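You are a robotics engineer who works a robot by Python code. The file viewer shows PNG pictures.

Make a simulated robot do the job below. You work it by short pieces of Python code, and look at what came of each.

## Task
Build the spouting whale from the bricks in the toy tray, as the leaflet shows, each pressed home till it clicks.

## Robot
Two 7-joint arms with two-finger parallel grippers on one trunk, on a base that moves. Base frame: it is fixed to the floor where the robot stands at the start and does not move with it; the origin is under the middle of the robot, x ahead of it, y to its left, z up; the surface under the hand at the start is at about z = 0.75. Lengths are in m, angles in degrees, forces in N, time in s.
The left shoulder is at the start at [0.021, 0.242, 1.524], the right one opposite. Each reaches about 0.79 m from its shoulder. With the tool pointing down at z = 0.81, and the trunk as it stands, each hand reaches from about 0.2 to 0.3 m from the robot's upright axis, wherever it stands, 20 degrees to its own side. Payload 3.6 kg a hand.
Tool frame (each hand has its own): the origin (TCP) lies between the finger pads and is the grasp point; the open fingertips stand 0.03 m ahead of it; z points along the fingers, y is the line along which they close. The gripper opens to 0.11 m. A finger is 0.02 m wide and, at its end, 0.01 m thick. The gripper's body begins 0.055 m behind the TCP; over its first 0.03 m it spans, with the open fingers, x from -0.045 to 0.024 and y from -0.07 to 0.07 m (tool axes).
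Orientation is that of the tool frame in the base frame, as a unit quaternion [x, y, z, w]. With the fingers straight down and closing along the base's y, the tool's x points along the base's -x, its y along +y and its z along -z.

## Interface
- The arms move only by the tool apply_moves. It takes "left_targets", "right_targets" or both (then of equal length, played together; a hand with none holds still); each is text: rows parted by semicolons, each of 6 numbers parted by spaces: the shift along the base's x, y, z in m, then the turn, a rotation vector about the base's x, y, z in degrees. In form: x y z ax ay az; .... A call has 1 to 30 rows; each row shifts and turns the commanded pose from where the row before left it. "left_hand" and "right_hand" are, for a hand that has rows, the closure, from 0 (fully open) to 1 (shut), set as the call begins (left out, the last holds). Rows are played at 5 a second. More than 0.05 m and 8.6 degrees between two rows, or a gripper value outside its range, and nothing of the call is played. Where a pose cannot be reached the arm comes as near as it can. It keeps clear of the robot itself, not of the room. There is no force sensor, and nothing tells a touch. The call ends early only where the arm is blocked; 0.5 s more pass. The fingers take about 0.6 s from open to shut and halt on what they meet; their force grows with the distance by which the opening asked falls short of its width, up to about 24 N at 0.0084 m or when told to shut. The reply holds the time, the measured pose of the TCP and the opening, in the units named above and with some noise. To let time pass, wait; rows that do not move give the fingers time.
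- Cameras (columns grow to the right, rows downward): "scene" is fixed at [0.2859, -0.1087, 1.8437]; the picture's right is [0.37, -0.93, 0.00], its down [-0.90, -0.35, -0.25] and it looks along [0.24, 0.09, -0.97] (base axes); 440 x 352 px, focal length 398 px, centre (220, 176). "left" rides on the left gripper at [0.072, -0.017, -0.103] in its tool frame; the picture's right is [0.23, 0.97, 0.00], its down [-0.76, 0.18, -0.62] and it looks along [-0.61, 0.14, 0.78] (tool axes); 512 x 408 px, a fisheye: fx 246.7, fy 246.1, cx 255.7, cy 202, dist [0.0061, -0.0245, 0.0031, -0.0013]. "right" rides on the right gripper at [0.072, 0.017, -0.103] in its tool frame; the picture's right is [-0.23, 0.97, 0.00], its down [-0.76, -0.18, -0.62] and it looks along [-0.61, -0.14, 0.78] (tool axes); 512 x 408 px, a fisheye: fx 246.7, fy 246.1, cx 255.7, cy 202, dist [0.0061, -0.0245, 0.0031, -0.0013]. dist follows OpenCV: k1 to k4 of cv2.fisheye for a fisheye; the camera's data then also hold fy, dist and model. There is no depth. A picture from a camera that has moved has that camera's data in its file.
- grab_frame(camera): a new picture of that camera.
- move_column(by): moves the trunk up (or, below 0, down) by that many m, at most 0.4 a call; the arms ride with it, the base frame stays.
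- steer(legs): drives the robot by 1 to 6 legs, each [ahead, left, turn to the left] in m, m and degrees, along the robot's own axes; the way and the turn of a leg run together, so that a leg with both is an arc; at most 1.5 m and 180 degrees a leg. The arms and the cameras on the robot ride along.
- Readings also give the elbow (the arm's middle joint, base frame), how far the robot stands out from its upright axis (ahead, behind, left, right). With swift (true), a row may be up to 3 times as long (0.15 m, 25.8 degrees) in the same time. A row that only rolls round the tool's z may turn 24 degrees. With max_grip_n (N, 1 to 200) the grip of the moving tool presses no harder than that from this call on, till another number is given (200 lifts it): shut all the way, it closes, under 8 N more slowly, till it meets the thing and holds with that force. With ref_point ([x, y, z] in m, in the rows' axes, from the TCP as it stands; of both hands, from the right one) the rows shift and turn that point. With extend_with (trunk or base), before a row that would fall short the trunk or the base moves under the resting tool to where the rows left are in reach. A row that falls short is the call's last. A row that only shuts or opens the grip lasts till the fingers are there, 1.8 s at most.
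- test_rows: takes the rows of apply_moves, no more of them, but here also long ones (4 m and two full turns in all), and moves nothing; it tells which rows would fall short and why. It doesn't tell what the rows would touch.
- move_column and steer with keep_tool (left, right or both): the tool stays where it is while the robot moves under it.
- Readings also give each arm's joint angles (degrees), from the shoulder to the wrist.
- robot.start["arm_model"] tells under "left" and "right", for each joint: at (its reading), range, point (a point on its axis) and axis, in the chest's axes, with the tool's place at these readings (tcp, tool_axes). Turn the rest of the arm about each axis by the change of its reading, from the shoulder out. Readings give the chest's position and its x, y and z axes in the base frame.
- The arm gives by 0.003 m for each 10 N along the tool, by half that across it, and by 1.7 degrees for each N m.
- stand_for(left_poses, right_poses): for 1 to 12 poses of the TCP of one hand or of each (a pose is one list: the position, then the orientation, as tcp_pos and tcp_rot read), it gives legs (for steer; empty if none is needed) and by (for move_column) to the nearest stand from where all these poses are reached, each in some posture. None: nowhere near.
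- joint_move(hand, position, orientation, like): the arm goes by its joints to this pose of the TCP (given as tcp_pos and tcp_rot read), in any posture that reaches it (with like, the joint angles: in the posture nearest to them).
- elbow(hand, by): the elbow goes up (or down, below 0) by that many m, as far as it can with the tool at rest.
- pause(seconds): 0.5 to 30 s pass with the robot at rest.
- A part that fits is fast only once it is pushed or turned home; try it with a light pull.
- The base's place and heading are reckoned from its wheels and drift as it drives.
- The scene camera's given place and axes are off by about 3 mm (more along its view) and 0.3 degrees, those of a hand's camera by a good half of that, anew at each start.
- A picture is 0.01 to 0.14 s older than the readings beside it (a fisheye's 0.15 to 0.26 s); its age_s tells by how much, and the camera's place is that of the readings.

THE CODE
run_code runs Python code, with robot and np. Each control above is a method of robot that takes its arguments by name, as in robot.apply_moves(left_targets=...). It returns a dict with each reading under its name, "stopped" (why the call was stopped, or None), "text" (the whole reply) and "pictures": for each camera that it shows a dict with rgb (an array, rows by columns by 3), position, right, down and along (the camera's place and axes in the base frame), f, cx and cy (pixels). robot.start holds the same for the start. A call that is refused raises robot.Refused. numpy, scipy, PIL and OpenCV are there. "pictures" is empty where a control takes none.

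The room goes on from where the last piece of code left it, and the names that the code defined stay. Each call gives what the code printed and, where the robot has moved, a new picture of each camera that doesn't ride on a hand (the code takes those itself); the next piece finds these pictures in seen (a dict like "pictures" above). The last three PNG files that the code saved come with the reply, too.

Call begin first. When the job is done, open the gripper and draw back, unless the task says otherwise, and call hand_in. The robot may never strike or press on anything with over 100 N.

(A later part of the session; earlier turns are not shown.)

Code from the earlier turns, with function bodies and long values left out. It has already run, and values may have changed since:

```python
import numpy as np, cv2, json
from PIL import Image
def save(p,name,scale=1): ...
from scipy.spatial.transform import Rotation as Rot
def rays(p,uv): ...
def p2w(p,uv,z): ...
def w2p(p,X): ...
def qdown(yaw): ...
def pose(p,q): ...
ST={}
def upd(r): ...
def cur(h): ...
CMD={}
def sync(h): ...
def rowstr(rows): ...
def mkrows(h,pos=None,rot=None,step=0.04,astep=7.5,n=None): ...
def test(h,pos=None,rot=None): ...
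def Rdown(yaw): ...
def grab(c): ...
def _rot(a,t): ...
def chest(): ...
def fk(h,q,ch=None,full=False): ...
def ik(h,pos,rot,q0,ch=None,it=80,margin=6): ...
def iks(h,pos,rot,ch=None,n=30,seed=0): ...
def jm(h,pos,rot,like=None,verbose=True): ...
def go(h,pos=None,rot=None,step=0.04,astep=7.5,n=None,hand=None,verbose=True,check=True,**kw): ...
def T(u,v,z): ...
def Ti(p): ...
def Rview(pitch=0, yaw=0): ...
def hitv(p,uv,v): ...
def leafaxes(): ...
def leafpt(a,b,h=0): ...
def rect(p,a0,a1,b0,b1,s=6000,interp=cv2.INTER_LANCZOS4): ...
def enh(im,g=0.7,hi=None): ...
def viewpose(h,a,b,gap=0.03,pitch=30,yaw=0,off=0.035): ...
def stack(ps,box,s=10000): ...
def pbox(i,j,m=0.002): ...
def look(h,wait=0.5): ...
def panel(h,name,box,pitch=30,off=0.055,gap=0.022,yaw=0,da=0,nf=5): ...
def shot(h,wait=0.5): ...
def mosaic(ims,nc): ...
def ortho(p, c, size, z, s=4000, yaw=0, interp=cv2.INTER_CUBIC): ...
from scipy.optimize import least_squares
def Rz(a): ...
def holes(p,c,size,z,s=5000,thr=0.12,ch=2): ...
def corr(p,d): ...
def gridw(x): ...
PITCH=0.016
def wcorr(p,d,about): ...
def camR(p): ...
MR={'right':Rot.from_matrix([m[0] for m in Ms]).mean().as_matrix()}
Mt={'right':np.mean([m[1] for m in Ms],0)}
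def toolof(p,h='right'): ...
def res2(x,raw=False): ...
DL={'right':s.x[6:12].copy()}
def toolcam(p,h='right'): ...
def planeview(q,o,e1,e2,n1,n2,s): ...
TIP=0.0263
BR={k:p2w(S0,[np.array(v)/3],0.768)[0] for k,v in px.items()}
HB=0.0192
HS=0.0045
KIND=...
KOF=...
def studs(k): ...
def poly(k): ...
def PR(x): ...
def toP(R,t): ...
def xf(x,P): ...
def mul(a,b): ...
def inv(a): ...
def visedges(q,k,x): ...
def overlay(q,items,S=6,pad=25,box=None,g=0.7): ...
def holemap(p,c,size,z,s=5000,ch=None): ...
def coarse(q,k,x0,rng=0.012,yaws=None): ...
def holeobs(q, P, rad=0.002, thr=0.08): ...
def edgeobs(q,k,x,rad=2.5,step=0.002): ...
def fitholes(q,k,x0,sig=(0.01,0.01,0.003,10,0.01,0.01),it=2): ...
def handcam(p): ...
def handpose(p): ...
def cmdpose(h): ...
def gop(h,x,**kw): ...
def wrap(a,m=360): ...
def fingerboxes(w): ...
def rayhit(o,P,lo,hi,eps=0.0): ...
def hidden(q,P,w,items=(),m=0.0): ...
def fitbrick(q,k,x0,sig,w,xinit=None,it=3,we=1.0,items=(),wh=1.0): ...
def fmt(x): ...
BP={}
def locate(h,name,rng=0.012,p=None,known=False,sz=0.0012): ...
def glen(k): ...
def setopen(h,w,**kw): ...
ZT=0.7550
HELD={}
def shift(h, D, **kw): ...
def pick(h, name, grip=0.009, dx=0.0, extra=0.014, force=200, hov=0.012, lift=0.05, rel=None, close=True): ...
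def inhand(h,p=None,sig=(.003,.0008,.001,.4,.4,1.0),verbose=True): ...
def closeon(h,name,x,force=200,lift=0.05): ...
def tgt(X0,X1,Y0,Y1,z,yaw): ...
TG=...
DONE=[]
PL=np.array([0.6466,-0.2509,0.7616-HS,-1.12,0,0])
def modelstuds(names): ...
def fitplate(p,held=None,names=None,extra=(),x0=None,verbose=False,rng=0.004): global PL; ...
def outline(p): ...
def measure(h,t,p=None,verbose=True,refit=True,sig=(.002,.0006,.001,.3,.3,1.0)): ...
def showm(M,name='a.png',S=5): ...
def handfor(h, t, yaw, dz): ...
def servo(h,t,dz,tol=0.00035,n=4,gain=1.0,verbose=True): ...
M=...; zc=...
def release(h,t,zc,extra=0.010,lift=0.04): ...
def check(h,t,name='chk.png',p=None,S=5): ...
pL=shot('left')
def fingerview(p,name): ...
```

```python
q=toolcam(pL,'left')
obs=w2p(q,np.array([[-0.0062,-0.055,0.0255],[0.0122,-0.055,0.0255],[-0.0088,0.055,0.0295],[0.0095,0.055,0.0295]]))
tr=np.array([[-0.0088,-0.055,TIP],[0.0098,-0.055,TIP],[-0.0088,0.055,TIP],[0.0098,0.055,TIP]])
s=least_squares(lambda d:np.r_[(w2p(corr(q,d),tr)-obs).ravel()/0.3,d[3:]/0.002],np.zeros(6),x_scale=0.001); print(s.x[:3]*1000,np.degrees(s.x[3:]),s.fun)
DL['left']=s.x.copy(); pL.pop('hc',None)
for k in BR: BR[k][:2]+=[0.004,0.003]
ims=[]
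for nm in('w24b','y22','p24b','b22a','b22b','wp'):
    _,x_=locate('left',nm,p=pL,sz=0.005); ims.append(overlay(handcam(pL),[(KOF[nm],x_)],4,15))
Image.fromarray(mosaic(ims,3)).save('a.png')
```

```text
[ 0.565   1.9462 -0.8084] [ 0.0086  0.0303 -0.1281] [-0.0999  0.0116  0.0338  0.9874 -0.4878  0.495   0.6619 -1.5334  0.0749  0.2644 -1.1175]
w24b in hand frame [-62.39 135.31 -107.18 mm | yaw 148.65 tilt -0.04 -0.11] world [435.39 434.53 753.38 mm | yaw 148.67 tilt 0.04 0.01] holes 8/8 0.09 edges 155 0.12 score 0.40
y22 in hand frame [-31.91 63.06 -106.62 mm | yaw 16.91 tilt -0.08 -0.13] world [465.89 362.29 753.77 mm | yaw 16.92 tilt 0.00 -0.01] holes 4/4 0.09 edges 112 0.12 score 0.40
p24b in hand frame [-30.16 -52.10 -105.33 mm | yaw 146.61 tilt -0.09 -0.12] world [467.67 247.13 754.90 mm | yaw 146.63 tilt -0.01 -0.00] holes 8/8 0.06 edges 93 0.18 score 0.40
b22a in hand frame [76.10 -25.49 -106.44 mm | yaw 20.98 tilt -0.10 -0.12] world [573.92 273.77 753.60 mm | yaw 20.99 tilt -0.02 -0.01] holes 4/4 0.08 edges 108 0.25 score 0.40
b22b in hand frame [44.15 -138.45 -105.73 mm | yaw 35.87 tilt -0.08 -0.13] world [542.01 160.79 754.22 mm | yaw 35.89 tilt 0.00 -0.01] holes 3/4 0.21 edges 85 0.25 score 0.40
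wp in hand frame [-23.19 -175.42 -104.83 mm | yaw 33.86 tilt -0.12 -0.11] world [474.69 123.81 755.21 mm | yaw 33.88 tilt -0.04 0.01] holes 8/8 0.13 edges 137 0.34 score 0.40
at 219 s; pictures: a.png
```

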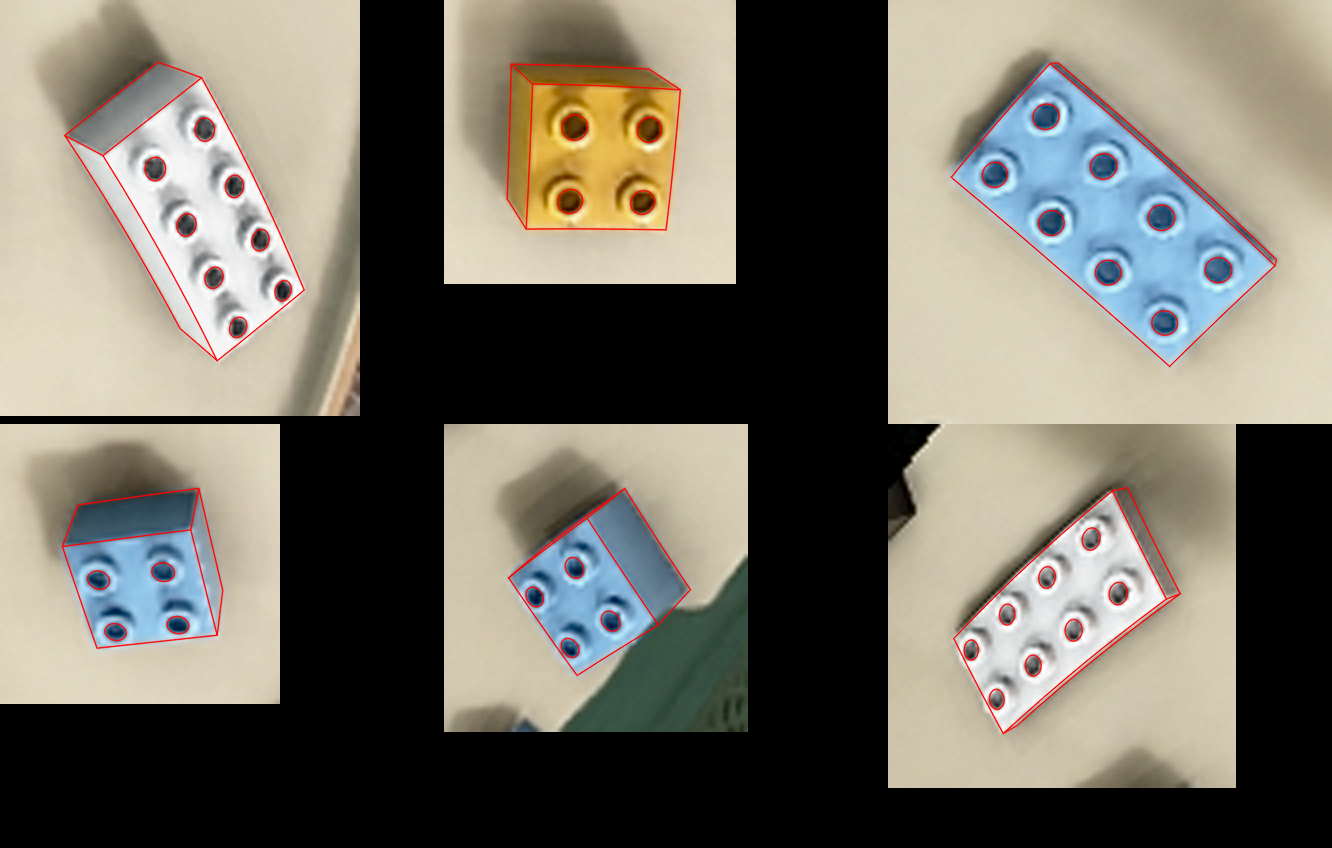

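```python
def coarse_dark(q,k,x0,rng,yaws=None):
    V=poly(k)[0]; g=q['rgb'].max(2).astype(float); c=w2p(q,xf(x0,[0,0,0.01])); n=55
    x0i,y0i=int(c[0])-n,int(c[1])-n
    sub=cv2.getRectSubPix(g.astype(np.float32),(2*n+1,2*n+1),(float(x0i+n),float(y0i+n))); dark=(sub<np.percentile(sub,70)*0.45).astype(np.float32)*2-1
    best=(-1e9,)
    def sc(x):
        m=np.zeros(dark.shape,np.uint8); cv2.fillConvexPoly(m,cv2.convexHull(np.round((w2p(q,xf(x,V))-[x0i,y0i])*8).astype(np.int32)),1,8,3); return (dark*m).sum()
    for yaw in (np.arange(0,180,10.) if yaws is None else yaws[::4]):
        for dx in np.arange(-rng,rng+1e-6,0.002):
            for dy in np.arange(-rng,rng+1e-6,0.002):
                x=np.r_[x0[0]+dx,x0[1]+dy,x0[2],yaw,x0[4:]]; s=sc(x)
                if s>best[0]: best=(s,x)
    x1=best[1]
    for yaw in np.arange(-6,7,2.):
        for dx in np.arange(-0.0015,0.0016,0.0005):
            for dy in np.arange(-0.0015,0.0016,0.0005):
                x=x1+[dx,dy,0,yaw,0,0]; s=sc(x)
                if s>best[0]: best=(s,x)
    return best[1],best[0]
def locate(h,name,rng=0.012,p=None,known=False,sz=0.0012,verbose=True):
    k=KOF[name]; p=shot(h) if p is None else p; q=handcam(p); Hp=handpose(p)
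    g=BP[name] if name in BP else np.r_[BR[name][:2],ZT,0,0,0]
    x0=mul(inv(Hp),g)
    xc,sc=(coarse_dark if k=='12' else coarse)(q,k,x0,rng,yaws=x0[3]+np.arange(-14,15,1.) if (name in BP and known) else None); xc[4:]=x0[4:]
    x,info=fitbrick(q,k,xc,(.01,.01,sz,10,.1,.1),p['w'])
    BP[name]=mul(Hp,x)
    if verbose: print(name,'in hand frame',fmt(x),'world',fmt(BP[name]),info,'score %.2f'%sc)
    BP[name][2]=ZT; BP[name][4:]=0
    return p,x
ims=[]
def survey(h,names):
    p=shot(h)
    for nm in names:
        _,x_=locate(h,nm,p=p,sz=0.002); ims.append(overlay(handcam(p),[(KOF[nm],x_)],3,12))
go('left',[0.62,0.37,0.87],Rdown(0)); survey('left',['w22','s22a','s24a'])
go('left',[0.65,0.21,0.87],Rdown(0)); survey('left',['w24a','b24'])
go('left',[0.42,0.29,0.88],Rdown(0)); survey('left',['s22b','rp'])
go('left',[0.45,0.38,0.87],Rdown(0))
go('right',[0.45,-0.03,0.87],Rdown(0)); survey('right',['ka','kb','b22c'])
go('right',[0.60,-0.01,0.87],Rdown(0)); survey('right',['s24c','p24a','p26'])
go('right',[0.62,-0.28,0.88])
Image.fromarray(mosaic(ims,4)).save('a.png')
```

```text
left at [0.6198 0.3692 0.8705] err mm [-0.2 -0.8  0.5] deg [0.23 0.11 0.  ] w 0.1099 t 220.8
w22 in hand frame [48.44 79.23 -114.31 mm | yaw 29.01 tilt -0.23 -0.24] world [667.09 449.35 755.86 mm | yaw 28.99 tilt 0.02 -0.00] holes 3/4 0.20 edges 97 0.23 score 0.40
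s22a in hand frame [-40.40 71.57 -115.77 mm | yaw 138.10 tilt -0.18 -0.21] world [578.24 441.74 754.74 mm | yaw 138.08 tilt 0.07 0.03] holes 2/2 0.25 edges 119 0.20 score 0.40
s24a in hand frame [3.72 -31.63 -115.18 mm | yaw -118.02 tilt -0.28 -0.24] world [622.31 338.52 754.71 mm | yaw -118.05 tilt -0.03 -0.00] holes 4/4 0.10 edges 182 0.12 score 0.40
left at [0.6502 0.2105 0.8685] err mm [ 0.2  0.5 -1.5] deg [0.23 0.11 0.  ] w 0.1099 t 222.9
w24a in hand frame [92.09 2.98 -113.26 mm | yaw 18.64 tilt -0.21 -0.17] world [741.21 213.64 754.99 mm | yaw 18.62 tilt -0.02 -0.02] holes 8/8 0.11 edges 159 0.20 score 0.40
b24 in hand frame [33.18 6.41 -114.26 mm | yaw 4.96 tilt -0.22 -0.16] world [682.29 217.10 754.15 mm | yaw 4.93 tilt -0.02 -0.01] holes 8/8 0.07 edges 137 0.24 score 0.40
left at [0.419  0.2907 0.8799] err mm [-1.   0.7 -0.1] deg [0.23 0.11 0.  ] w 0.1099 t 225.4
s22b in hand frame [-83.51 96.88 -125.30 mm | yaw 60.62 tilt -0.07 -0.17] world [335.51 387.91 754.81 mm | yaw 60.53 tilt 0.08 -0.01] holes 2/2 0.28 edges 122 0.25 score 0.40
rp in hand frame [-33.48 -119.72 -125.16 mm | yaw 10.76 tilt -0.18 -0.14] world [385.19 171.23 754.25 mm | yaw 10.67 tilt -0.03 0.02] holes 8/8 0.18 edges 130 0.21 score 0.40
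left at [0.4504 0.3788 0.8697] err mm [ 0.4 -1.2 -0.3] deg [0.11 0.23 0.11] w 0.1099 t 227.0
right at [ 0.4501 -0.0306  0.8689] err mm [ 0.1 -0.6 -1.1] deg [ 0.11  0.   -0.11] w 0.0739 t 229.0
ka in hand frame [-10.95 74.74 -113.61 mm | yaw 3.41 tilt -0.14 -0.13] world [438.72 44.06 756.73 mm | yaw 3.48 tilt -0.00 0.01] holes 0/2 -1.00 edges 45 0.45 score 932.00
kb in hand frame [12.50 -40.88 -119.76 mm | yaw 131.19 tilt -0.13 -0.15] world [462.30 -71.52 750.25 mm | yaw 131.26 tilt 0.01 -0.02] holes 0/2 -1.00 edges 93 0.12 score 787.00
b22c in hand frame [-44.32 -21.41 -116.04 mm | yaw 75.72 tilt -0.19 -0.12] world [405.46 -52.12 754.16 mm | yaw 75.79 tilt -0.05 0.02] holes 4/4 0.18 edges 100 0.28 score 0.40
right at [ 0.6016 -0.0113  0.8698] err mm [ 1.6 -1.3 -0.2] deg [0.11 0.23 0.11] w 0.0739 t 230.7
s24c in hand frame [-58.15 -30.66 -114.14 mm | yaw -48.60 tilt -0.27 -0.15] world [542.64 -41.48 755.73 mm | yaw -48.53 tilt -0.10 -0.03] holes 4/4 0.36 edges 145 0.41 score 0.40
p24a in hand frame [9.17 61.46 -114.77 mm | yaw 6.02 tilt -0.17 -0.12] world [609.83 50.73 755.24 mm | yaw 6.09 tilt 0.01 0.01] holes 8/8 0.05 edges 107 0.19 score 0.40
p26 in hand frame [104.13 56.16 -114.60 mm | yaw 91.05 tilt -0.17 -0.12] world [704.80 45.55 755.19 mm | yaw 91.13 tilt 0.01 0.00] holes 3/12 0.11 edges 91 0.25 score 0.25
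right at [ 0.6222 -0.2808  0.8814] err mm [ 2.2 -0.8  1.4] deg [0.34 0.11 0.  ] w 0.0739 t 233.0
at 233 s; pictures: scene, a.png
```

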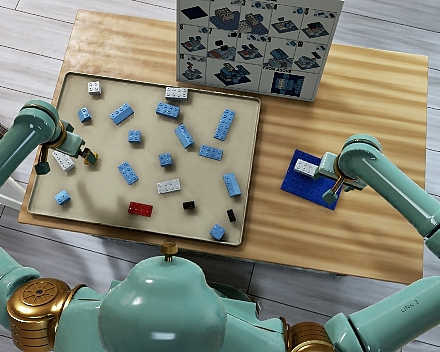

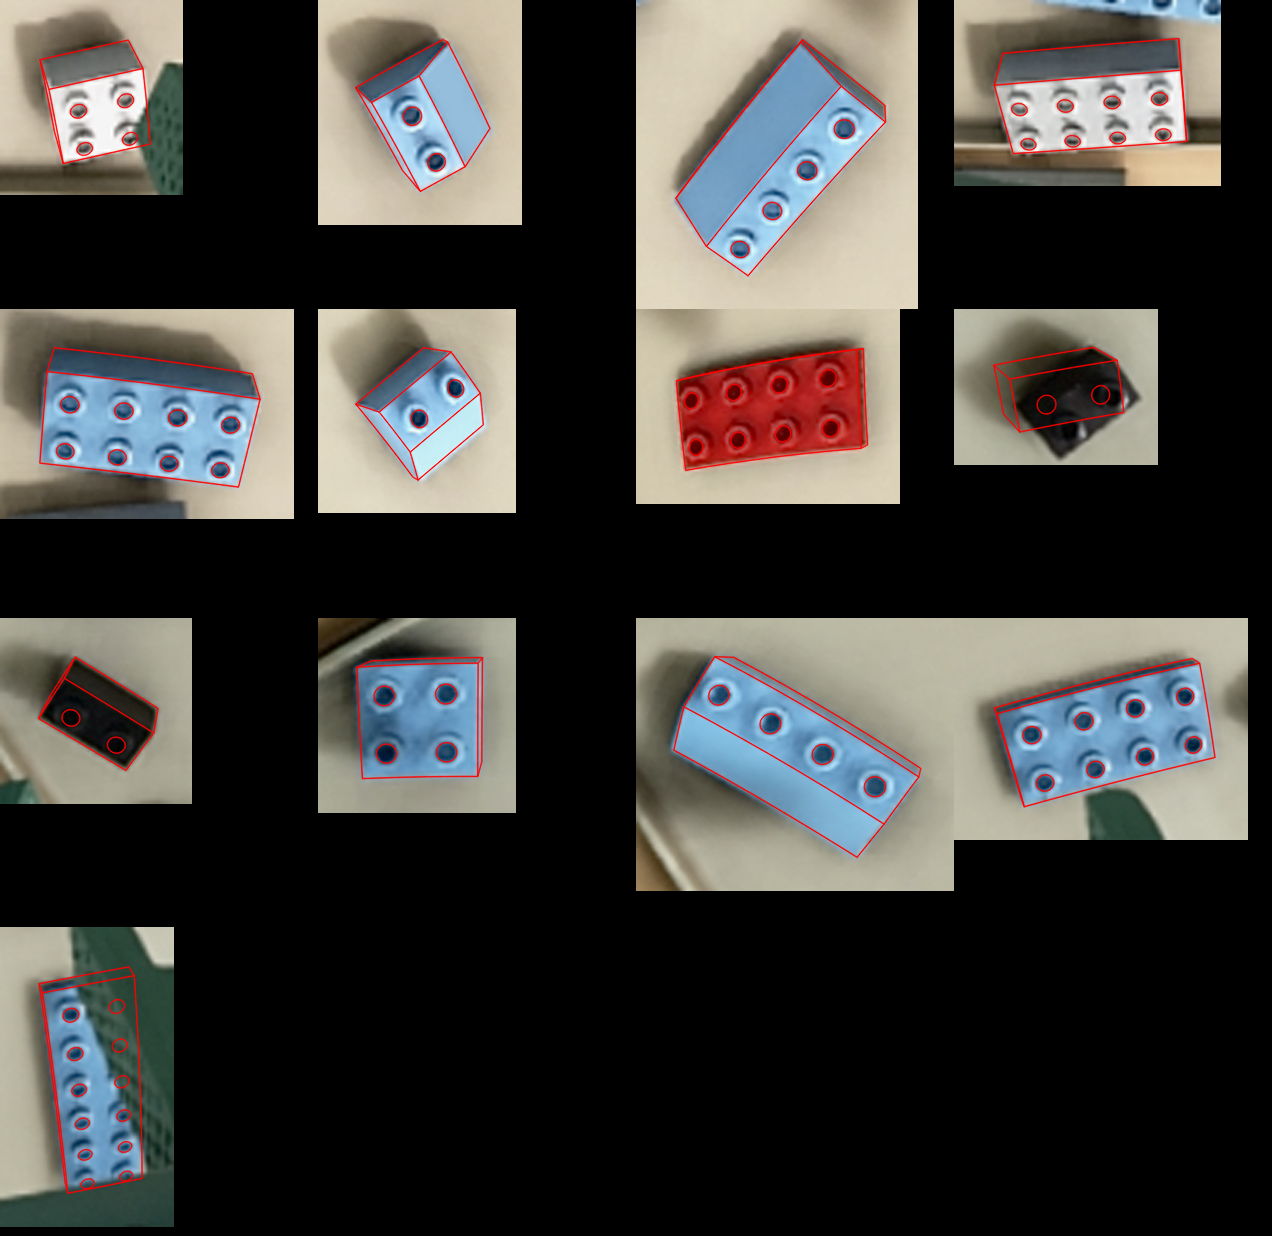

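```python
BP['ka']=np.array([0.445,0.047,ZT,30,0,0]); BP.pop('w24c')
RIM=np.array([[0.6865,0.5509],[0.8222,-0.0293],[0.3951,-0.1337],[0.2564,0.455]])+[0.002,0.002]
def rectpts(c,yaw,hx,hy,n=9):
    t=np.linspace(-1,1,n); P=np.array([[a*hx,s*hy] for a in t for s in(-1,1)]+[[s*hx,a*hy] for a in t for s in(-1,1)])
    return P@Rz(yaw)[:2,:2].T+np.asarray(c)[:2]
def clearance(c,yaw,w,skip=(),body=None):
    pts=np.vstack([rectpts(np.asarray(c)[:2]+(Rz(yaw)@[0,s*(w/2+0.005),0])[:2],yaw,0.01,0.005) for s in(1,-1)]+([rectpts(c,yaw,KIND[body][0]*PITCH/2,KIND[body][1]*PITCH/2)] if body else []))
    out=[]
    for nm,b in BP.items():
        if nm in skip: continue
        L=(pts-b[:2])@Rz(b[3])[:2,:2]; hf=np.array(KIND[KOF[nm]][:2])*PITCH/2
        out.append((np.linalg.norm(np.maximum(np.abs(L)-hf,0),axis=1).min(),nm))
    for i in range(4):
        a,b=RIM[i],RIM[(i+1)%4]; t=(b-a)/np.linalg.norm(b-a); n=np.array([t[1],-t[0]]); out.append((((pts-a)@n).min()-0.008,'rim'))
    out.sort(); return [(round(d*1e3,1),n) for d,n in out[:3]]
def hover(h,name,yaw,z=0.85,**kw):
    b=BP[name]; m=90 if KOF[name]=='22' else 180; y=yaw+wrap(b[3]-yaw,m)
    print('hover',name,'yaw %.1f'%y,'clear',clearance(b,y,min(0.11,glen(KOF[name])+0.014),[name]))
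    travel(h,np.r_[b[:2],z,y,0,0],**kw)
YAW={'left':0.,'right':0.}
def travel(h,x,**kw):
    # x[3] is an unwrapped yaw; turn in parts of under 120 deg
    c=cmdpose(h); y0=YAW[h]+wrap(c[3]-YAW[h]); n=int(abs(x[3]-y0)//120)+1; c[3]=y0
    for i in range(1,n+1):
        r=gop(h,c+(np.array(x)-c)*i/n,verbose=False,**kw); YAW[h]=y0+(x[3]-y0)*i/n
        if r['bad']: raise RuntimeError('travel fell short')
    print(h,'joints',ST[h+'_joint angles'],'elbow',ST[h+'_elbow'],'chest',ST['chest position'])
def drop(h,c,yaw,z=0.85,**kw):
    name,xb=HELD[h]; k=KOF[name]
    print('drop clear',clearance(c,yaw,glen(k)+0.012,[name],k))
    travel(h,np.r_[c[0],c[1],z,yaw,0,0],**kw)
    go(h,[c[0],c[1],ZT-xb[2]+0.004],step=0.02,verbose=False)
    go(h,[c[0],c[1],ZT-xb[2]-0.002],step=0.003,verbose=False)
    setopen(h,glen(k)+0.012); upd(robot.pause(seconds=0.5))
    BP[name]=mul(cmdpose(h),xb); BP[name][2]=ZT; BP[name][4:]=0; HELD.pop(h)
    go(h,[c[0],c[1],z],step=0.025,verbose=False)
    return locate(h,name,0.006,known=True)
hover('left','w24b',-30)
p,x=pick('left','w24b')
print(clearance([0.54,0.06],0,0.078,['w24b'],'24'))
```

```text
hover w24b yaw -31.3 clear [(np.float64(10.2), 'rim'), (np.float64(31.0), 'y22'), (np.float64(44.2), 's22b')]
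left joints [44.0, 63.4, -24.0, 103.3, 117.3, -131.2, 27.0] elbow [0.154, 0.4566, 0.9893] chest [0.1509, -0.0717, 1.1045]
w24b in hand frame [1.66 -1.14 -63.23 mm | yaw -179.90 tilt -0.03 -0.32] world [434.42 432.92 754.92 mm | yaw 148.68 tilt 0.00 -0.02] holes 8/8 0.17 edges 136 0.27 score 0.40
w24b in hand frame [-0.64 1.22 -39.05 mm | yaw -179.83 tilt -0.06 -0.22] world [435.20 433.47 755.51 mm | yaw 148.89 tilt -0.08 -0.03] holes 8/8 0.15 edges 136 0.30 score 0.40
w24b in hand frame [0.07 0.34 -35.36 mm | yaw -179.90 tilt -0.13 -0.31] world [434.82 432.64 754.80 mm | yaw 148.73 tilt -0.05 -0.04] holes 8/8 0.15 edges 135 0.24 score 0.40
held w24b [0.34 0.58 -35.57 mm | yaw 179.98 tilt 0.04 -1.07] tip above underside 9.3 holes 8/8 0.17 edges 111 0.21 w 0.0626
[(np.float64(20.2), 's24c'), (np.float64(23.1), 'wp'), (np.float64(29.5), 'b22b')]
at 244 s; pictures: scene, held.png
```

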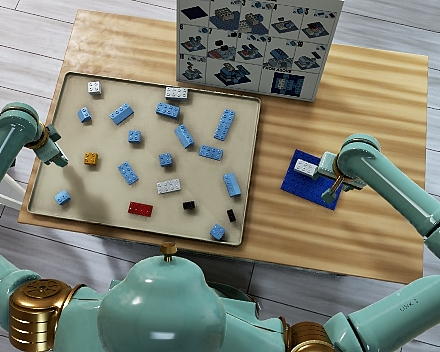

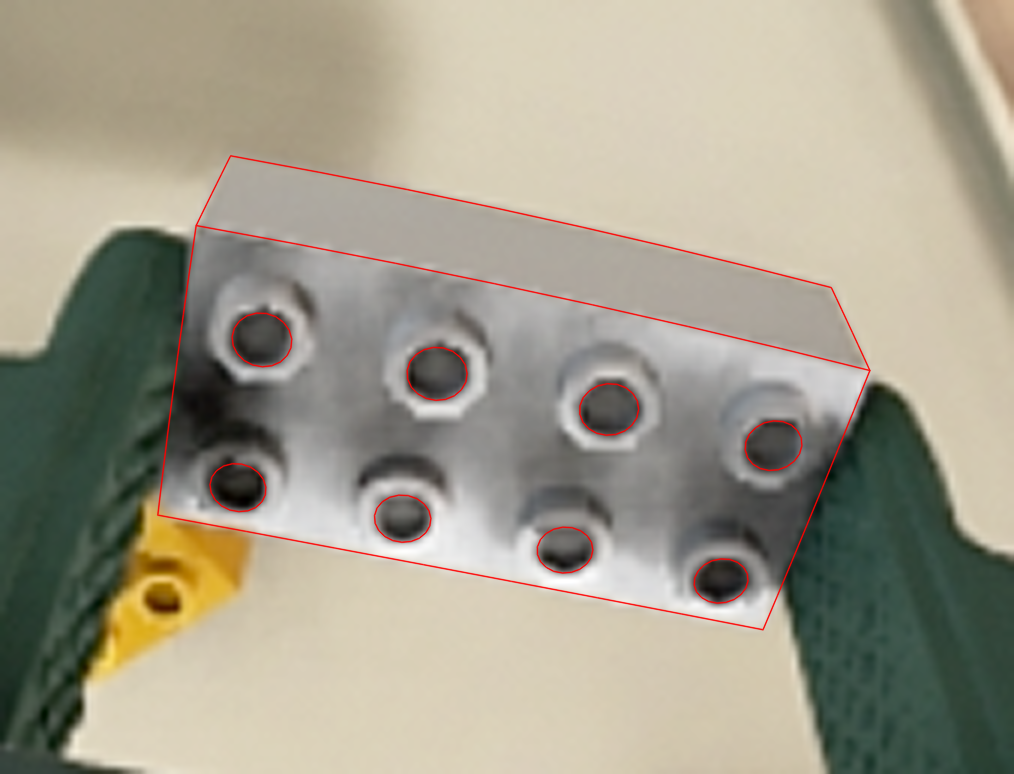

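```python
DZ=(0.54,0.06)
p,x=drop('left',DZ,0)
travel('left',[0.52,0.34,0.88,0,0,0])
hover('right','w24b',0)
p,x=pick('right','w24b')
```

```text
drop clear [(np.float64(21.2), 's24c'), (np.float64(23.1), 'wp'), (np.float64(30.5), 'b22b')]
left joints [77.2, 15.8, -68.1, 96.7, 115.7, -134.3, 109.9] elbow [0.3787, 0.2875, 0.9769] chest [0.1508, -0.0706, 1.1058]
w24b in hand frame [1.01 0.93 -97.55 mm | yaw 179.77 tilt 0.02 -0.32] world [540.13 60.35 755.11 mm | yaw 179.83 tilt -0.02 -0.02] holes 8/8 0.11 edges 139 0.16 score 0.40
left joints [69.2, 49.4, -47.0, 98.2, 122.5, -137.8, 77.1] elbow [0.2549, 0.4281, 0.9958] chest [0.1499, -0.0714, 1.1046]
hover w24b yaw -0.2 clear [(np.float64(20.5), 's24c'), (np.float64(24.5), 'wp'), (np.float64(29.1), 'b22b')]
right joints [113.5, 1.2, -112.4, 84.9, 126.2, -81.9, 115.6] elbow [0.5209, -0.2133, 1.1405] chest [0.1528, -0.0704, 1.1005]
w24b in hand frame [0.77 0.55 -63.87 mm | yaw -180.00 tilt -0.12 -0.12] world [540.39 59.54 754.80 mm | yaw 179.90 tilt -0.03 -0.01] holes 8/8 0.12 edges 137 0.17 score 0.40
w24b in hand frame [-0.41 0.28 -37.74 mm | yaw -179.95 tilt -0.05 -0.18] world [540.91 59.59 755.63 mm | yaw 179.93 tilt -0.01 0.01] holes 8/8 0.12 edges 135 0.18 score 0.40
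w24b in hand frame [0.22 0.51 -35.33 mm | yaw 179.98 tilt -0.14 -0.19] world [541.00 59.72 755.03 mm | yaw 179.89 tilt -0.03 0.00] holes 8/8 0.19 edges 137 0.17 score 0.40
held w24b [-0.22 -0.30 -36.03 mm | yaw 180.00 tilt -0.18 -0.55] tip above underside 9.7 holes 8/8 0.13 edges 113 0.17 w 0.0626
at 264 s; pictures: scene, held.png
```

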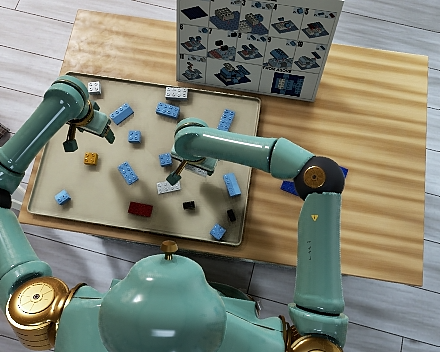

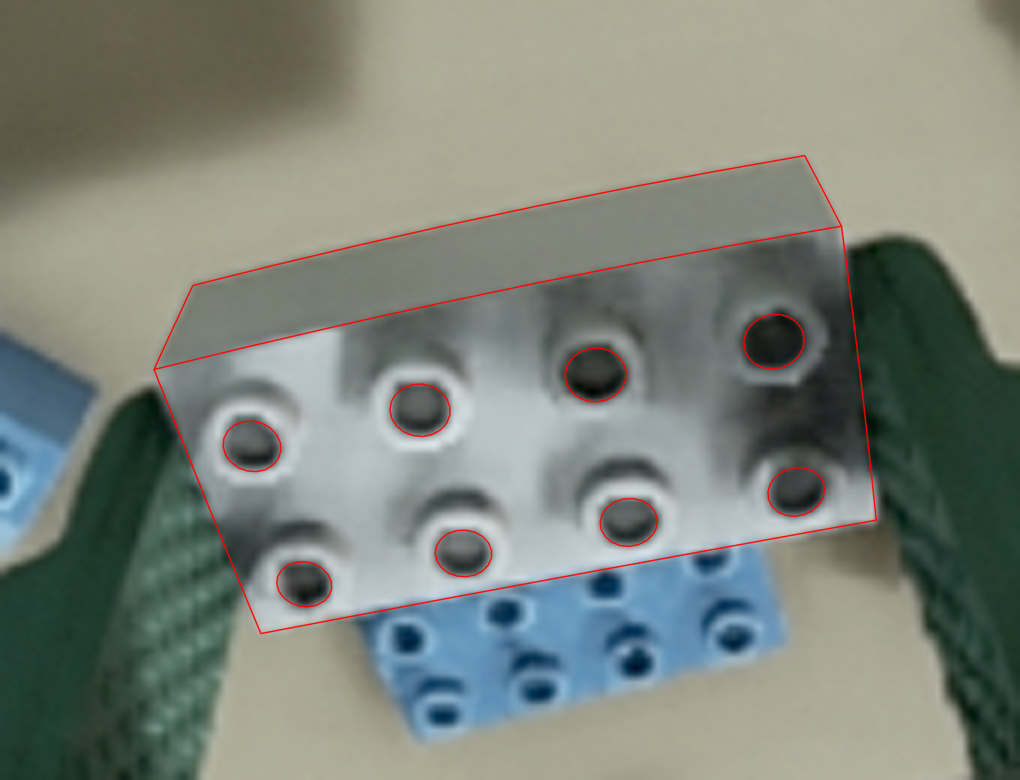

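```python
def servo(h,t,dz,off=(0,0),tol=0.00035,n=5,gain=0.9,verbose=True,**kw):
    for i in range(n+1):
        M=measure(h,t,verbose=verbose,**kw)
        o=PR(M['xpl'])[0]@np.array([off[0],off[1],dz]); g=M['g'].copy(); g[:3]+=o
        D=mul(g,inv(M['xb'])); d=g[:3]-M['xb'][:3]
        if (np.hypot(d[0],d[1])<tol and abs(D[3])<0.3 and abs(d[2])<0.0012 and np.hypot(D[4],D[5])<0.7) or i==n: break
        shift(h,D*gain,step=0.01,verbose=False)
    return M
def topz():
    return max([TG[n][1][2]+KIND[TG[n][0]][2] for n in DONE]+[0])+HS
def approach(h,t,yaw,off=(0,0),zn=None,dz=0.0068,tol=0.00035,**kw):
    # zn: height over the seat at which neighbours' studs are cleared
    k=TG[t][0]; xb=HELD[h][1]; BP.pop(HELD[h][0],None)
    safe=max(topz()-TG[t][1][2],0)+0.025
    x=handfor(h,t,yaw,safe); x[3]=yaw+wrap(x[3]-yaw)
    zs=max(x[2],CMD[h][0][2],0.85); go(h,np.r_[CMD[h][0][:2],zs],verbose=False)
    travel(h,np.r_[x[:2],zs,x[3],0,0]); 
    p=shot(h); fitplate(p,(k,xb),verbose=True); Image.fromarray(outline(p)).resize((460,400)).save('outline.png')
    z1=(zn if zn else HS)+0.005
    x=handfor(h,t,yaw,z1); x[:2]+=(Rz(PL[3])@[off[0],off[1],0])[:2]; gop(h,x,step=0.02,verbose=False)
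    if zn:
        servo(h,t,z1-0.001,off,tol=0.0006,**kw)
        go(h,CMD[h][0]+[0,0,dz-z1+0.001],step=0.005,verbose=False)
    M=servo(h,t,dz,tol=tol,**kw); showm(M); return M
def press(h,t,M,lim=-0.015,first=0.001,step=0.002,sig=(.002,.0006,.003,.3,.3,1.5),extra=0.002,**kw):
    zc=M['e'][2]
    d=first-zc; go(h,CMD[h][0]+[0,0,d],step=0.002,verbose=False); zc+=d
    ok=False
    while True:
        print('cmd %.1f'%(zc*1e3),end=' '); M=measure(h,t,sig=sig,**kw); e=M['e']
        if e[2]<0.0009: ok=True; break
        if e[2]>0.0043 and zc<-0.002 or np.hypot(e[0],e[1])>0.0012 or np.hypot(e[4],e[5])>4: print('NOT ENTERING'); break
        if zc-step<lim-1e-6: print('LIMIT'); break
        go(h,CMD[h][0]+[0,0,-step],verbose=False); zc-=step
    if ok and extra: go(h,CMD[h][0]+[0,0,-extra],verbose=False); zc-=extra
    showm(M); return ok,zc,M
def finish(h,t,M,rel={},**kw):
    ok,zc,M=press(h,t,M,**kw)
    if ok:
        release(h,t,zc,**rel); e=check(h,t); DONE.append(t)
    return ok,zc,M
M=approach('right','W2',0,off=(-0.0015,0),zn=HB+HS)
```

```text
right joints [115.7, 47.6, -116.3, 103.4, 118.8, -84.7, 91.2] elbow [0.4902, -0.458, 1.1303] chest [0.1528, -0.0703, 1.1005]
plate [646.02 -251.68 757.33 mm | yaw -1.00 tilt 0.15 0.08] plate studs 35/35 med 0.11 moved 0.8
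W2 err [-2.23 -1.53 30.43 mm | yaw 0.06 tilt -0.20 0.12] | in hand [-0.48 -0.26 -35.74 mm | yaw 179.98 tilt -0.14 -0.43] plate studs 39/39 med 0.12
W2 err [-1.74 -0.09 28.45 mm | yaw 0.04 tilt 0.12 0.37] | in hand [-0.48 -0.29 -35.80 mm | yaw 179.99 tilt -0.21 -0.33] plate studs 38/38 med 0.16
W2 err [-1.35 -0.26 6.60 mm | yaw -0.01 tilt 0.08 0.16] | in hand [-0.45 -0.26 -35.76 mm | yaw 179.98 tilt -0.16 -0.50] plate studs 35/35 med 0.13
W2 err [-0.25 1.21 7.13 mm | yaw -0.00 tilt 0.31 -0.21] | in hand [-0.49 -0.26 -35.74 mm | yaw 179.98 tilt -0.17 -0.42] plate studs 33/35 med 0.19
W2 err [-0.22 -0.15 6.43 mm | yaw -0.02 tilt -0.37 0.08] | in hand [-0.45 -0.26 -35.77 mm | yaw 179.99 tilt -0.15 -0.48] plate studs 35/35 med 0.16
at 273 s; pictures: scene, outline.png, a.png
```

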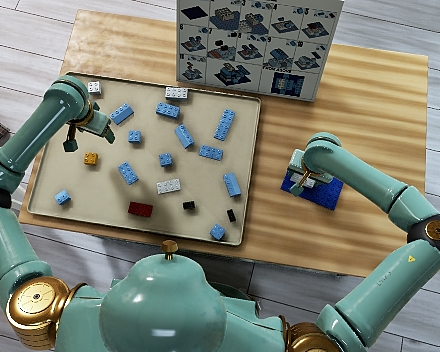

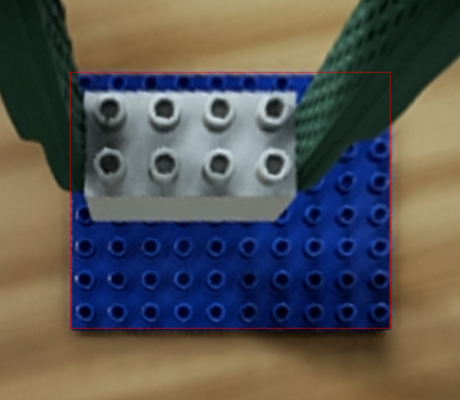

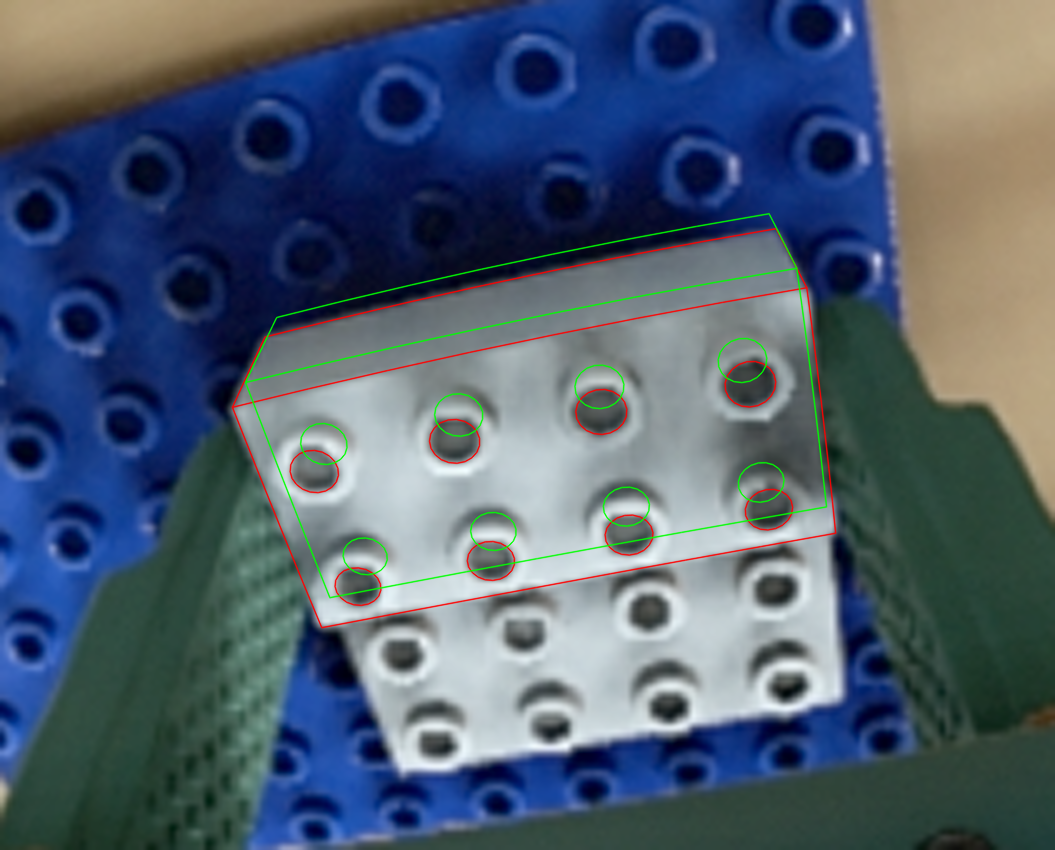

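```python
ok,zc,M=finish('right','W2',M)
```

```text
cmd 1.0 W2 err [-0.43 -0.15 3.94 mm | yaw 0.03 tilt -0.24 -0.16] | in hand [-0.45 -0.26 -35.76 mm | yaw 179.99 tilt -0.15 -0.47] plate studs 34/35 med 0.11
cmd -1.0 W2 err [-0.39 -0.16 3.89 mm | yaw 0.05 tilt -0.29 -0.21] | in hand [-0.46 -0.26 -35.77 mm | yaw 179.98 tilt -0.18 -0.44] plate studs 35/35 med 0.14
cmd -3.0 W2 err [-0.41 -0.14 3.94 mm | yaw 0.01 tilt -0.26 -0.17] | in hand [-0.47 -0.27 -35.73 mm | yaw 179.98 tilt -0.18 -0.49] plate studs 35/35 med 0.12
cmd -5.0 W2 err [0.34 -0.10 2.27 mm | yaw -0.04 tilt -0.28 -0.01] | in hand [-0.47 -0.26 -35.79 mm | yaw 179.98 tilt -0.15 -0.43] plate studs 35/35 med 0.17
cmd -7.0 W2 err [0.33 -0.19 -0.26 mm | yaw -0.03 tilt -0.28 0.30] | in hand [-0.53 -0.27 -35.94 mm | yaw -180.00 tilt -0.16 -0.11] plate studs 30/31 med 0.16
check W2 [-0.03 -0.08 -0.32 mm | yaw -0.12 tilt -0.33 0.91] holes 8/8 0.10 edges 141 0.22 plate studs 45/45 med 0.14
at 283 s; pictures: scene, a.png, chk.png
```

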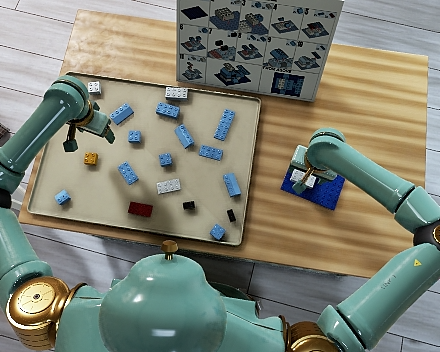

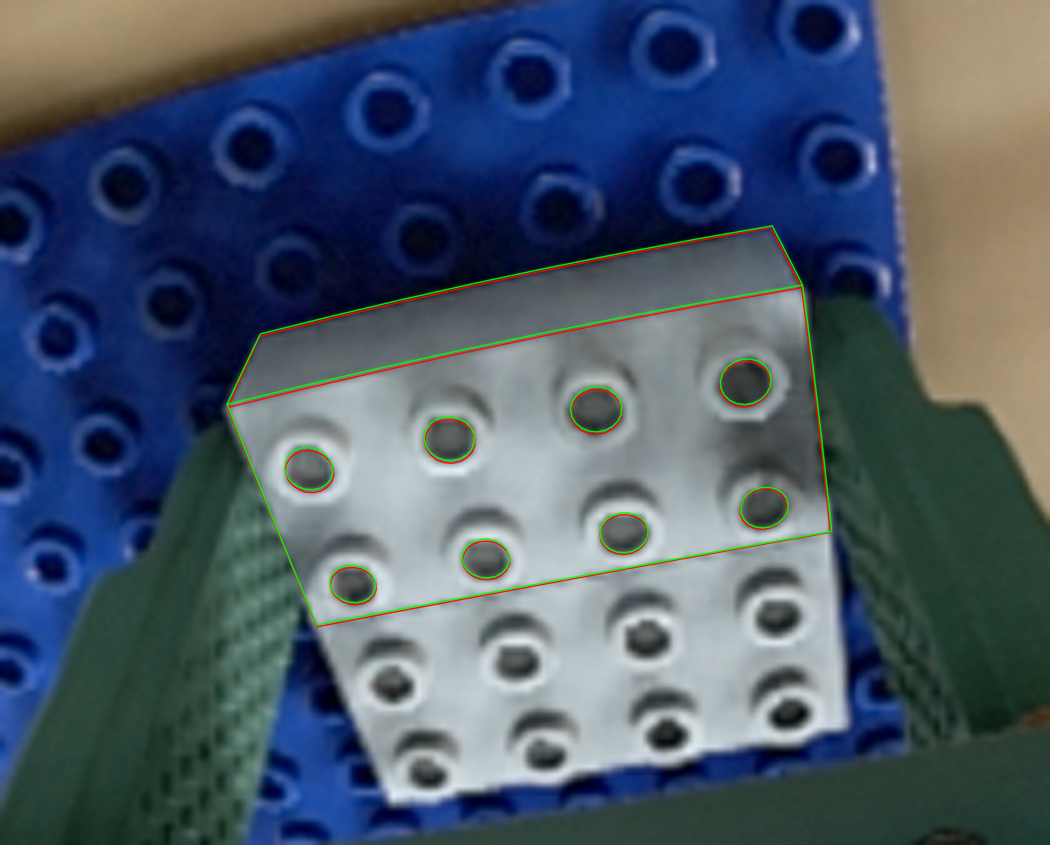

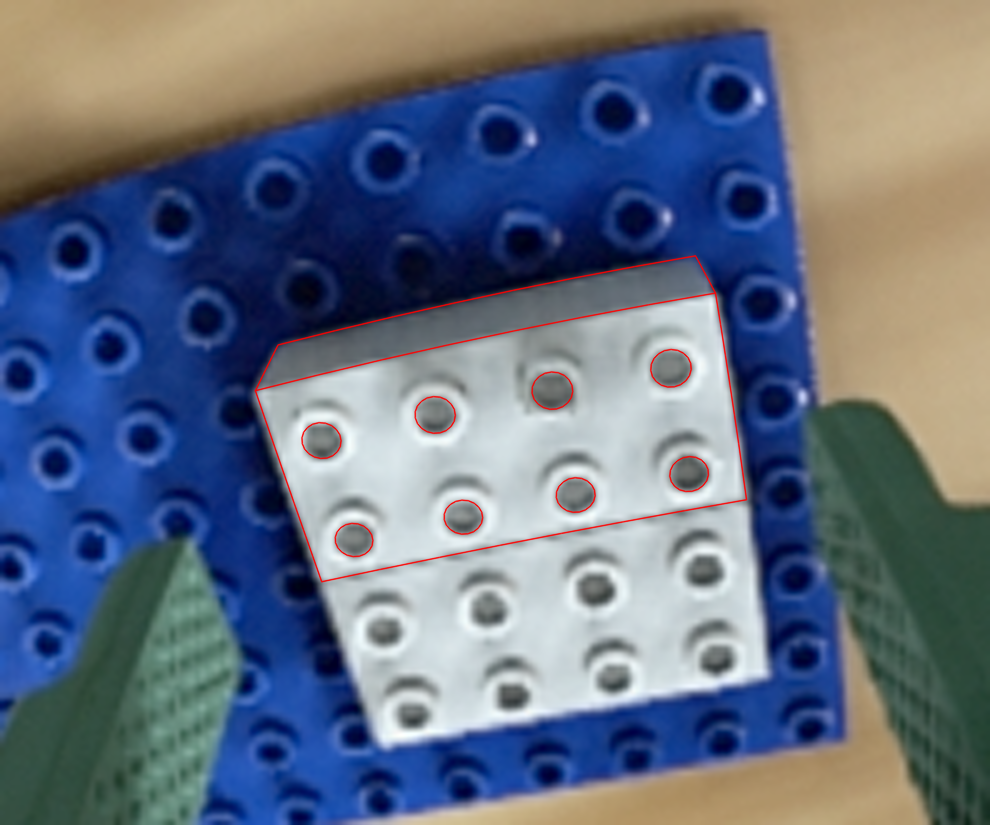

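```python
BIAS=np.array([0.0003,-0.00015,0])
def servo(h,t,dz,off=(0,0),tol=0.00035,n=5,gain=0.9,verbose=True,**kw):
    for i in range(n+1):
        M=measure(h,t,verbose=verbose,**kw)
        o=PR(M['xpl'])[0]@np.array([off[0],off[1],dz]); g=M['g'].copy(); g[:3]+=o+BIAS
        D=mul(g,inv(M['xb'])); d=g[:3]-M['xb'][:3]
        if (np.hypot(d[0],d[1])<tol and abs(D[3])<0.3 and abs(d[2])<0.0012 and np.hypot(D[4],D[5])<0.7) or i==n: break
        shift(h,D*gain,step=0.01,verbose=False)
    return M
travel('right',[0.62,-0.28,0.88,0,0,0])
r=upd(robot.move_column(by=-0.07,keep_tool='both')); print(r['text'])
sync('left');sync('right')
print(test('left',[0.741,0.214,0.85],Rdown(18.6)),test('left',[0.667,0.449,0.85],Rdown(29)))
```

```text
right joints [121.1, 58.5, -117.1, 108.5, 121.7, -90.2, 86.6] elbow [0.4558, -0.5096, 1.139] chest [0.1537, -0.0699, 1.1012]
time: 285.3
left_tcp_pos: [0.5183, 0.338, 0.8815]
left_tcp_rot: [0.001, 1.0, 0.0, -0.002]
left_width: 0.0766
left_joint angles: [87.3, 56.3, -53.7, 106.0, 140.4, -143.9, 89.1]
left_elbow: [0.2753, 0.4565, 0.9711]
right_tcp_pos: [0.6213, -0.2808, 0.8802]
right_tcp_rot: [0.001, 1.0, 0.0, -0.002]
right_width: 0.0737
right_joint angles: [136.8, 62.5, -116.3, 115.0, 132.7, -101.3, 93.0]
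right_elbow: [0.4591, -0.5193, 1.0961]
trunk travel left (down, up): [-0.144, 0.619]
robot x, y, heading: [0.0727, -0.0887, 12.6]
stands out: [0.586, 0.305, 0.565, 0.58]
chest position: [0.181, -0.0636, 1.0334]
chest axes: [[0.925, 0.2082, -0.3177], [-0.2196, 0.9756, 0.0], [0.31, 0.0698, 0.9482]]
every row is in reach every row is in reach
at 285 s; pictures: scene
```

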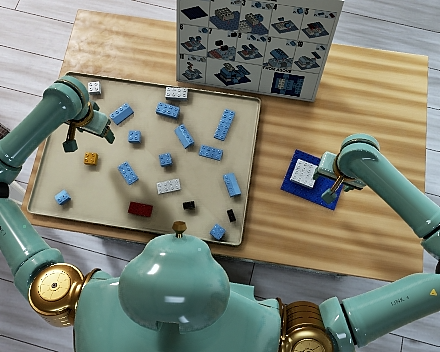

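```python
hover('left','w24a',18,z=0.84)
print(test('left',[0.741,0.214,0.79],None))
p,x=pick('left','w24a')
```

```text
hover w24a yaw 18.6 clear [(np.float64(3.3), 'rim'), (np.float64(21.6), 'b24'), (np.float64(87.5), 's24b')]
left joints [101.3, 3.5, -57.6, 30.9, 101.0, -122.9, 71.1] elbow [0.4543, 0.2416, 1.0012] chest [0.1821, -0.0634, 1.0306]
every row is in reach
w24a in hand frame [0.93 -0.89 -62.36 mm | yaw -0.30 tilt 0.05 0.10] world [741.84 214.04 755.12 mm | yaw 18.64 tilt -0.01 -0.04] holes 8/8 0.08 edges 140 0.14 score 0.40
w24a in hand frame [-0.58 -0.06 -40.09 mm | yaw 0.22 tilt -0.07 -0.09] world [742.26 213.78 754.87 mm | yaw 18.58 tilt -0.03 -0.03] holes 8/8 0.09 edges 141 0.16 score 0.40
w24a in hand frame [-0.44 1.22 -35.07 mm | yaw -0.21 tilt 0.04 -0.05] world [742.56 213.59 755.22 mm | yaw 18.67 tilt -0.02 -0.07] holes 8/8 0.11 edges 140 0.21 score 0.40
held w24a [-0.57 0.48 -34.94 mm | yaw -0.16 tilt -0.18 -0.13] tip above underside 8.6 holes 8/8 0.12 edges 113 0.18 w 0.0627
at 297 s; pictures: scene, held.png
```

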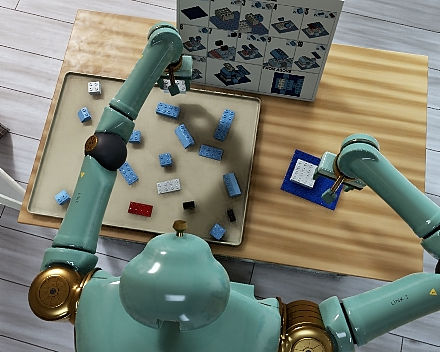

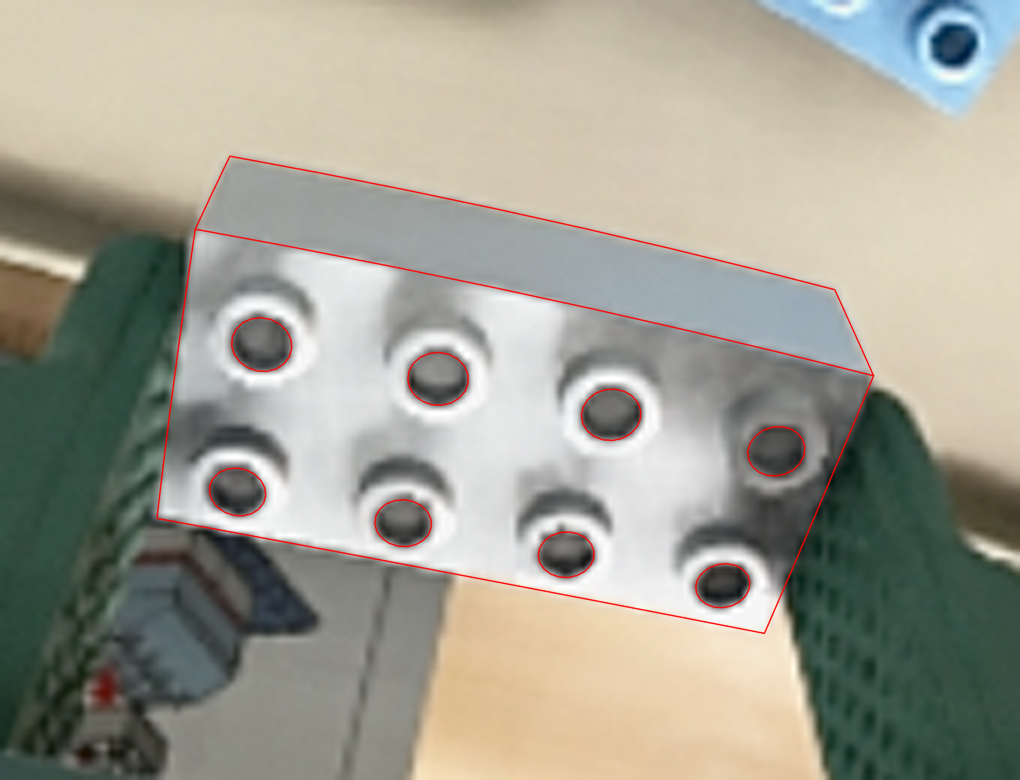

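```python
LPARK=[0.54,0.34,0.87,0,0,0]
p,x=drop('left',DZ,0)
travel('left',LPARK)
hover('right','w24a',0)
p,x=pick('right','w24a')
M=approach('right','W3',90,off=(0,-0.0015),zn=HB+HS)
```

```text
drop clear [(np.float64(21.2), 's24c'), (np.float64(23.1), 'wp'), (np.float64(30.5), 'b22b')]
left joints [94.5, 18.6, -70.8, 105.8, 132.7, -137.5, 123.3] elbow [0.4221, 0.312, 0.958] chest [0.183, -0.0638, 1.0305]
w24a in hand frame [-0.69 -0.20 -95.48 mm | yaw -0.22 tilt -0.15 0.03] world [538.59 59.96 755.27 mm | yaw 0.05 tilt -0.02 -0.01] holes 8/8 0.07 edges 137 0.15 score 0.40
left joints [89.4, 54.3, -56.9, 100.8, 135.5, -139.5, 83.3] elbow [0.283, 0.4514, 0.9742] chest [0.1819, -0.0637, 1.0323]
hover w24a yaw 0.1 clear [(np.float64(20.6), 's24c'), (np.float64(22.7), 'wp'), (np.float64(29.5), 'b22b')]
right joints [127.5, 3.0, -108.8, 93.0, 133.7, -85.8, 121.2] elbow [0.5404, -0.22, 1.1198] chest [0.1819, -0.0634, 1.0323]
w24a in hand frame [0.72 -0.65 -59.95 mm | yaw 0.01 tilt -0.01 -0.07] world [538.79 59.29 754.66 mm | yaw 0.34 tilt -0.06 -0.01] holes 8/8 0.12 edges 137 0.20 score 0.40
w24a in hand frame [-0.75 -0.82 -40.56 mm | yaw 0.05 tilt 0.01 0.07] world [539.57 59.15 755.43 mm | yaw 0.34 tilt -0.04 0.01] holes 8/8 0.13 edges 137 0.21 score 0.40
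w24a in hand frame [0.84 -0.33 -35.06 mm | yaw 0.04 tilt -0.02 0.00] world [539.24 59.20 755.10 mm | yaw 0.40 tilt -0.06 0.00] holes 8/8 0.09 edges 138 0.19 score 0.40
held w24a [0.54 -0.31 -34.64 mm | yaw -0.05 tilt -0.34 -0.22] tip above underside 8.3 holes 8/8 0.09 edges 111 0.17 w 0.0629
right joints [114.2, 60.4, -94.2, 109.2, 128.0, -108.8, 7.1] elbow [0.4835, -0.5072, 1.04] chest [0.1819, -0.0636, 1.0323]
plate [645.57 -251.39 757.16 mm | yaw -0.96 tilt 0.07 -0.03] plate studs 38/39 med 0.10 moved 1.1
W3 err [0.07 -1.50 28.23 mm | yaw -0.06 tilt 0.01 -0.34] | in hand [0.29 -0.45 -34.40 mm | yaw -0.18 tilt -0.18 -0.19] plate studs 37/37 med 0.14
W3 err [-0.63 -0.22 27.65 mm | yaw -0.13 tilt 0.29 0.35] | in hand [0.35 -0.52 -34.48 mm | yaw -0.23 tilt -0.28 -0.20] plate studs 36/36 med 0.14
W3 err [-1.90 1.37 7.84 mm | yaw -0.08 tilt 0.31 0.28] | in hand [0.30 -0.45 -34.43 mm | yaw -0.17 tilt -0.17 -0.18] plate studs 34/34 med 0.13
W3 err [0.04 -0.91 7.02 mm | yaw -0.06 tilt -0.11 0.15] | in hand [0.30 -0.45 -34.41 mm | yaw -0.17 tilt -0.19 -0.20] plate studs 34/34 med 0.15
W3 err [0.60 -0.08 6.29 mm | yaw -0.08 tilt -0.09 0.08] | in hand [0.31 -0.46 -34.43 mm | yaw -0.17 tilt -0.18 -0.22] plate studs 34/34 med 0.14
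at 327 s; pictures: scene, held.png, outline.png, a.png
```

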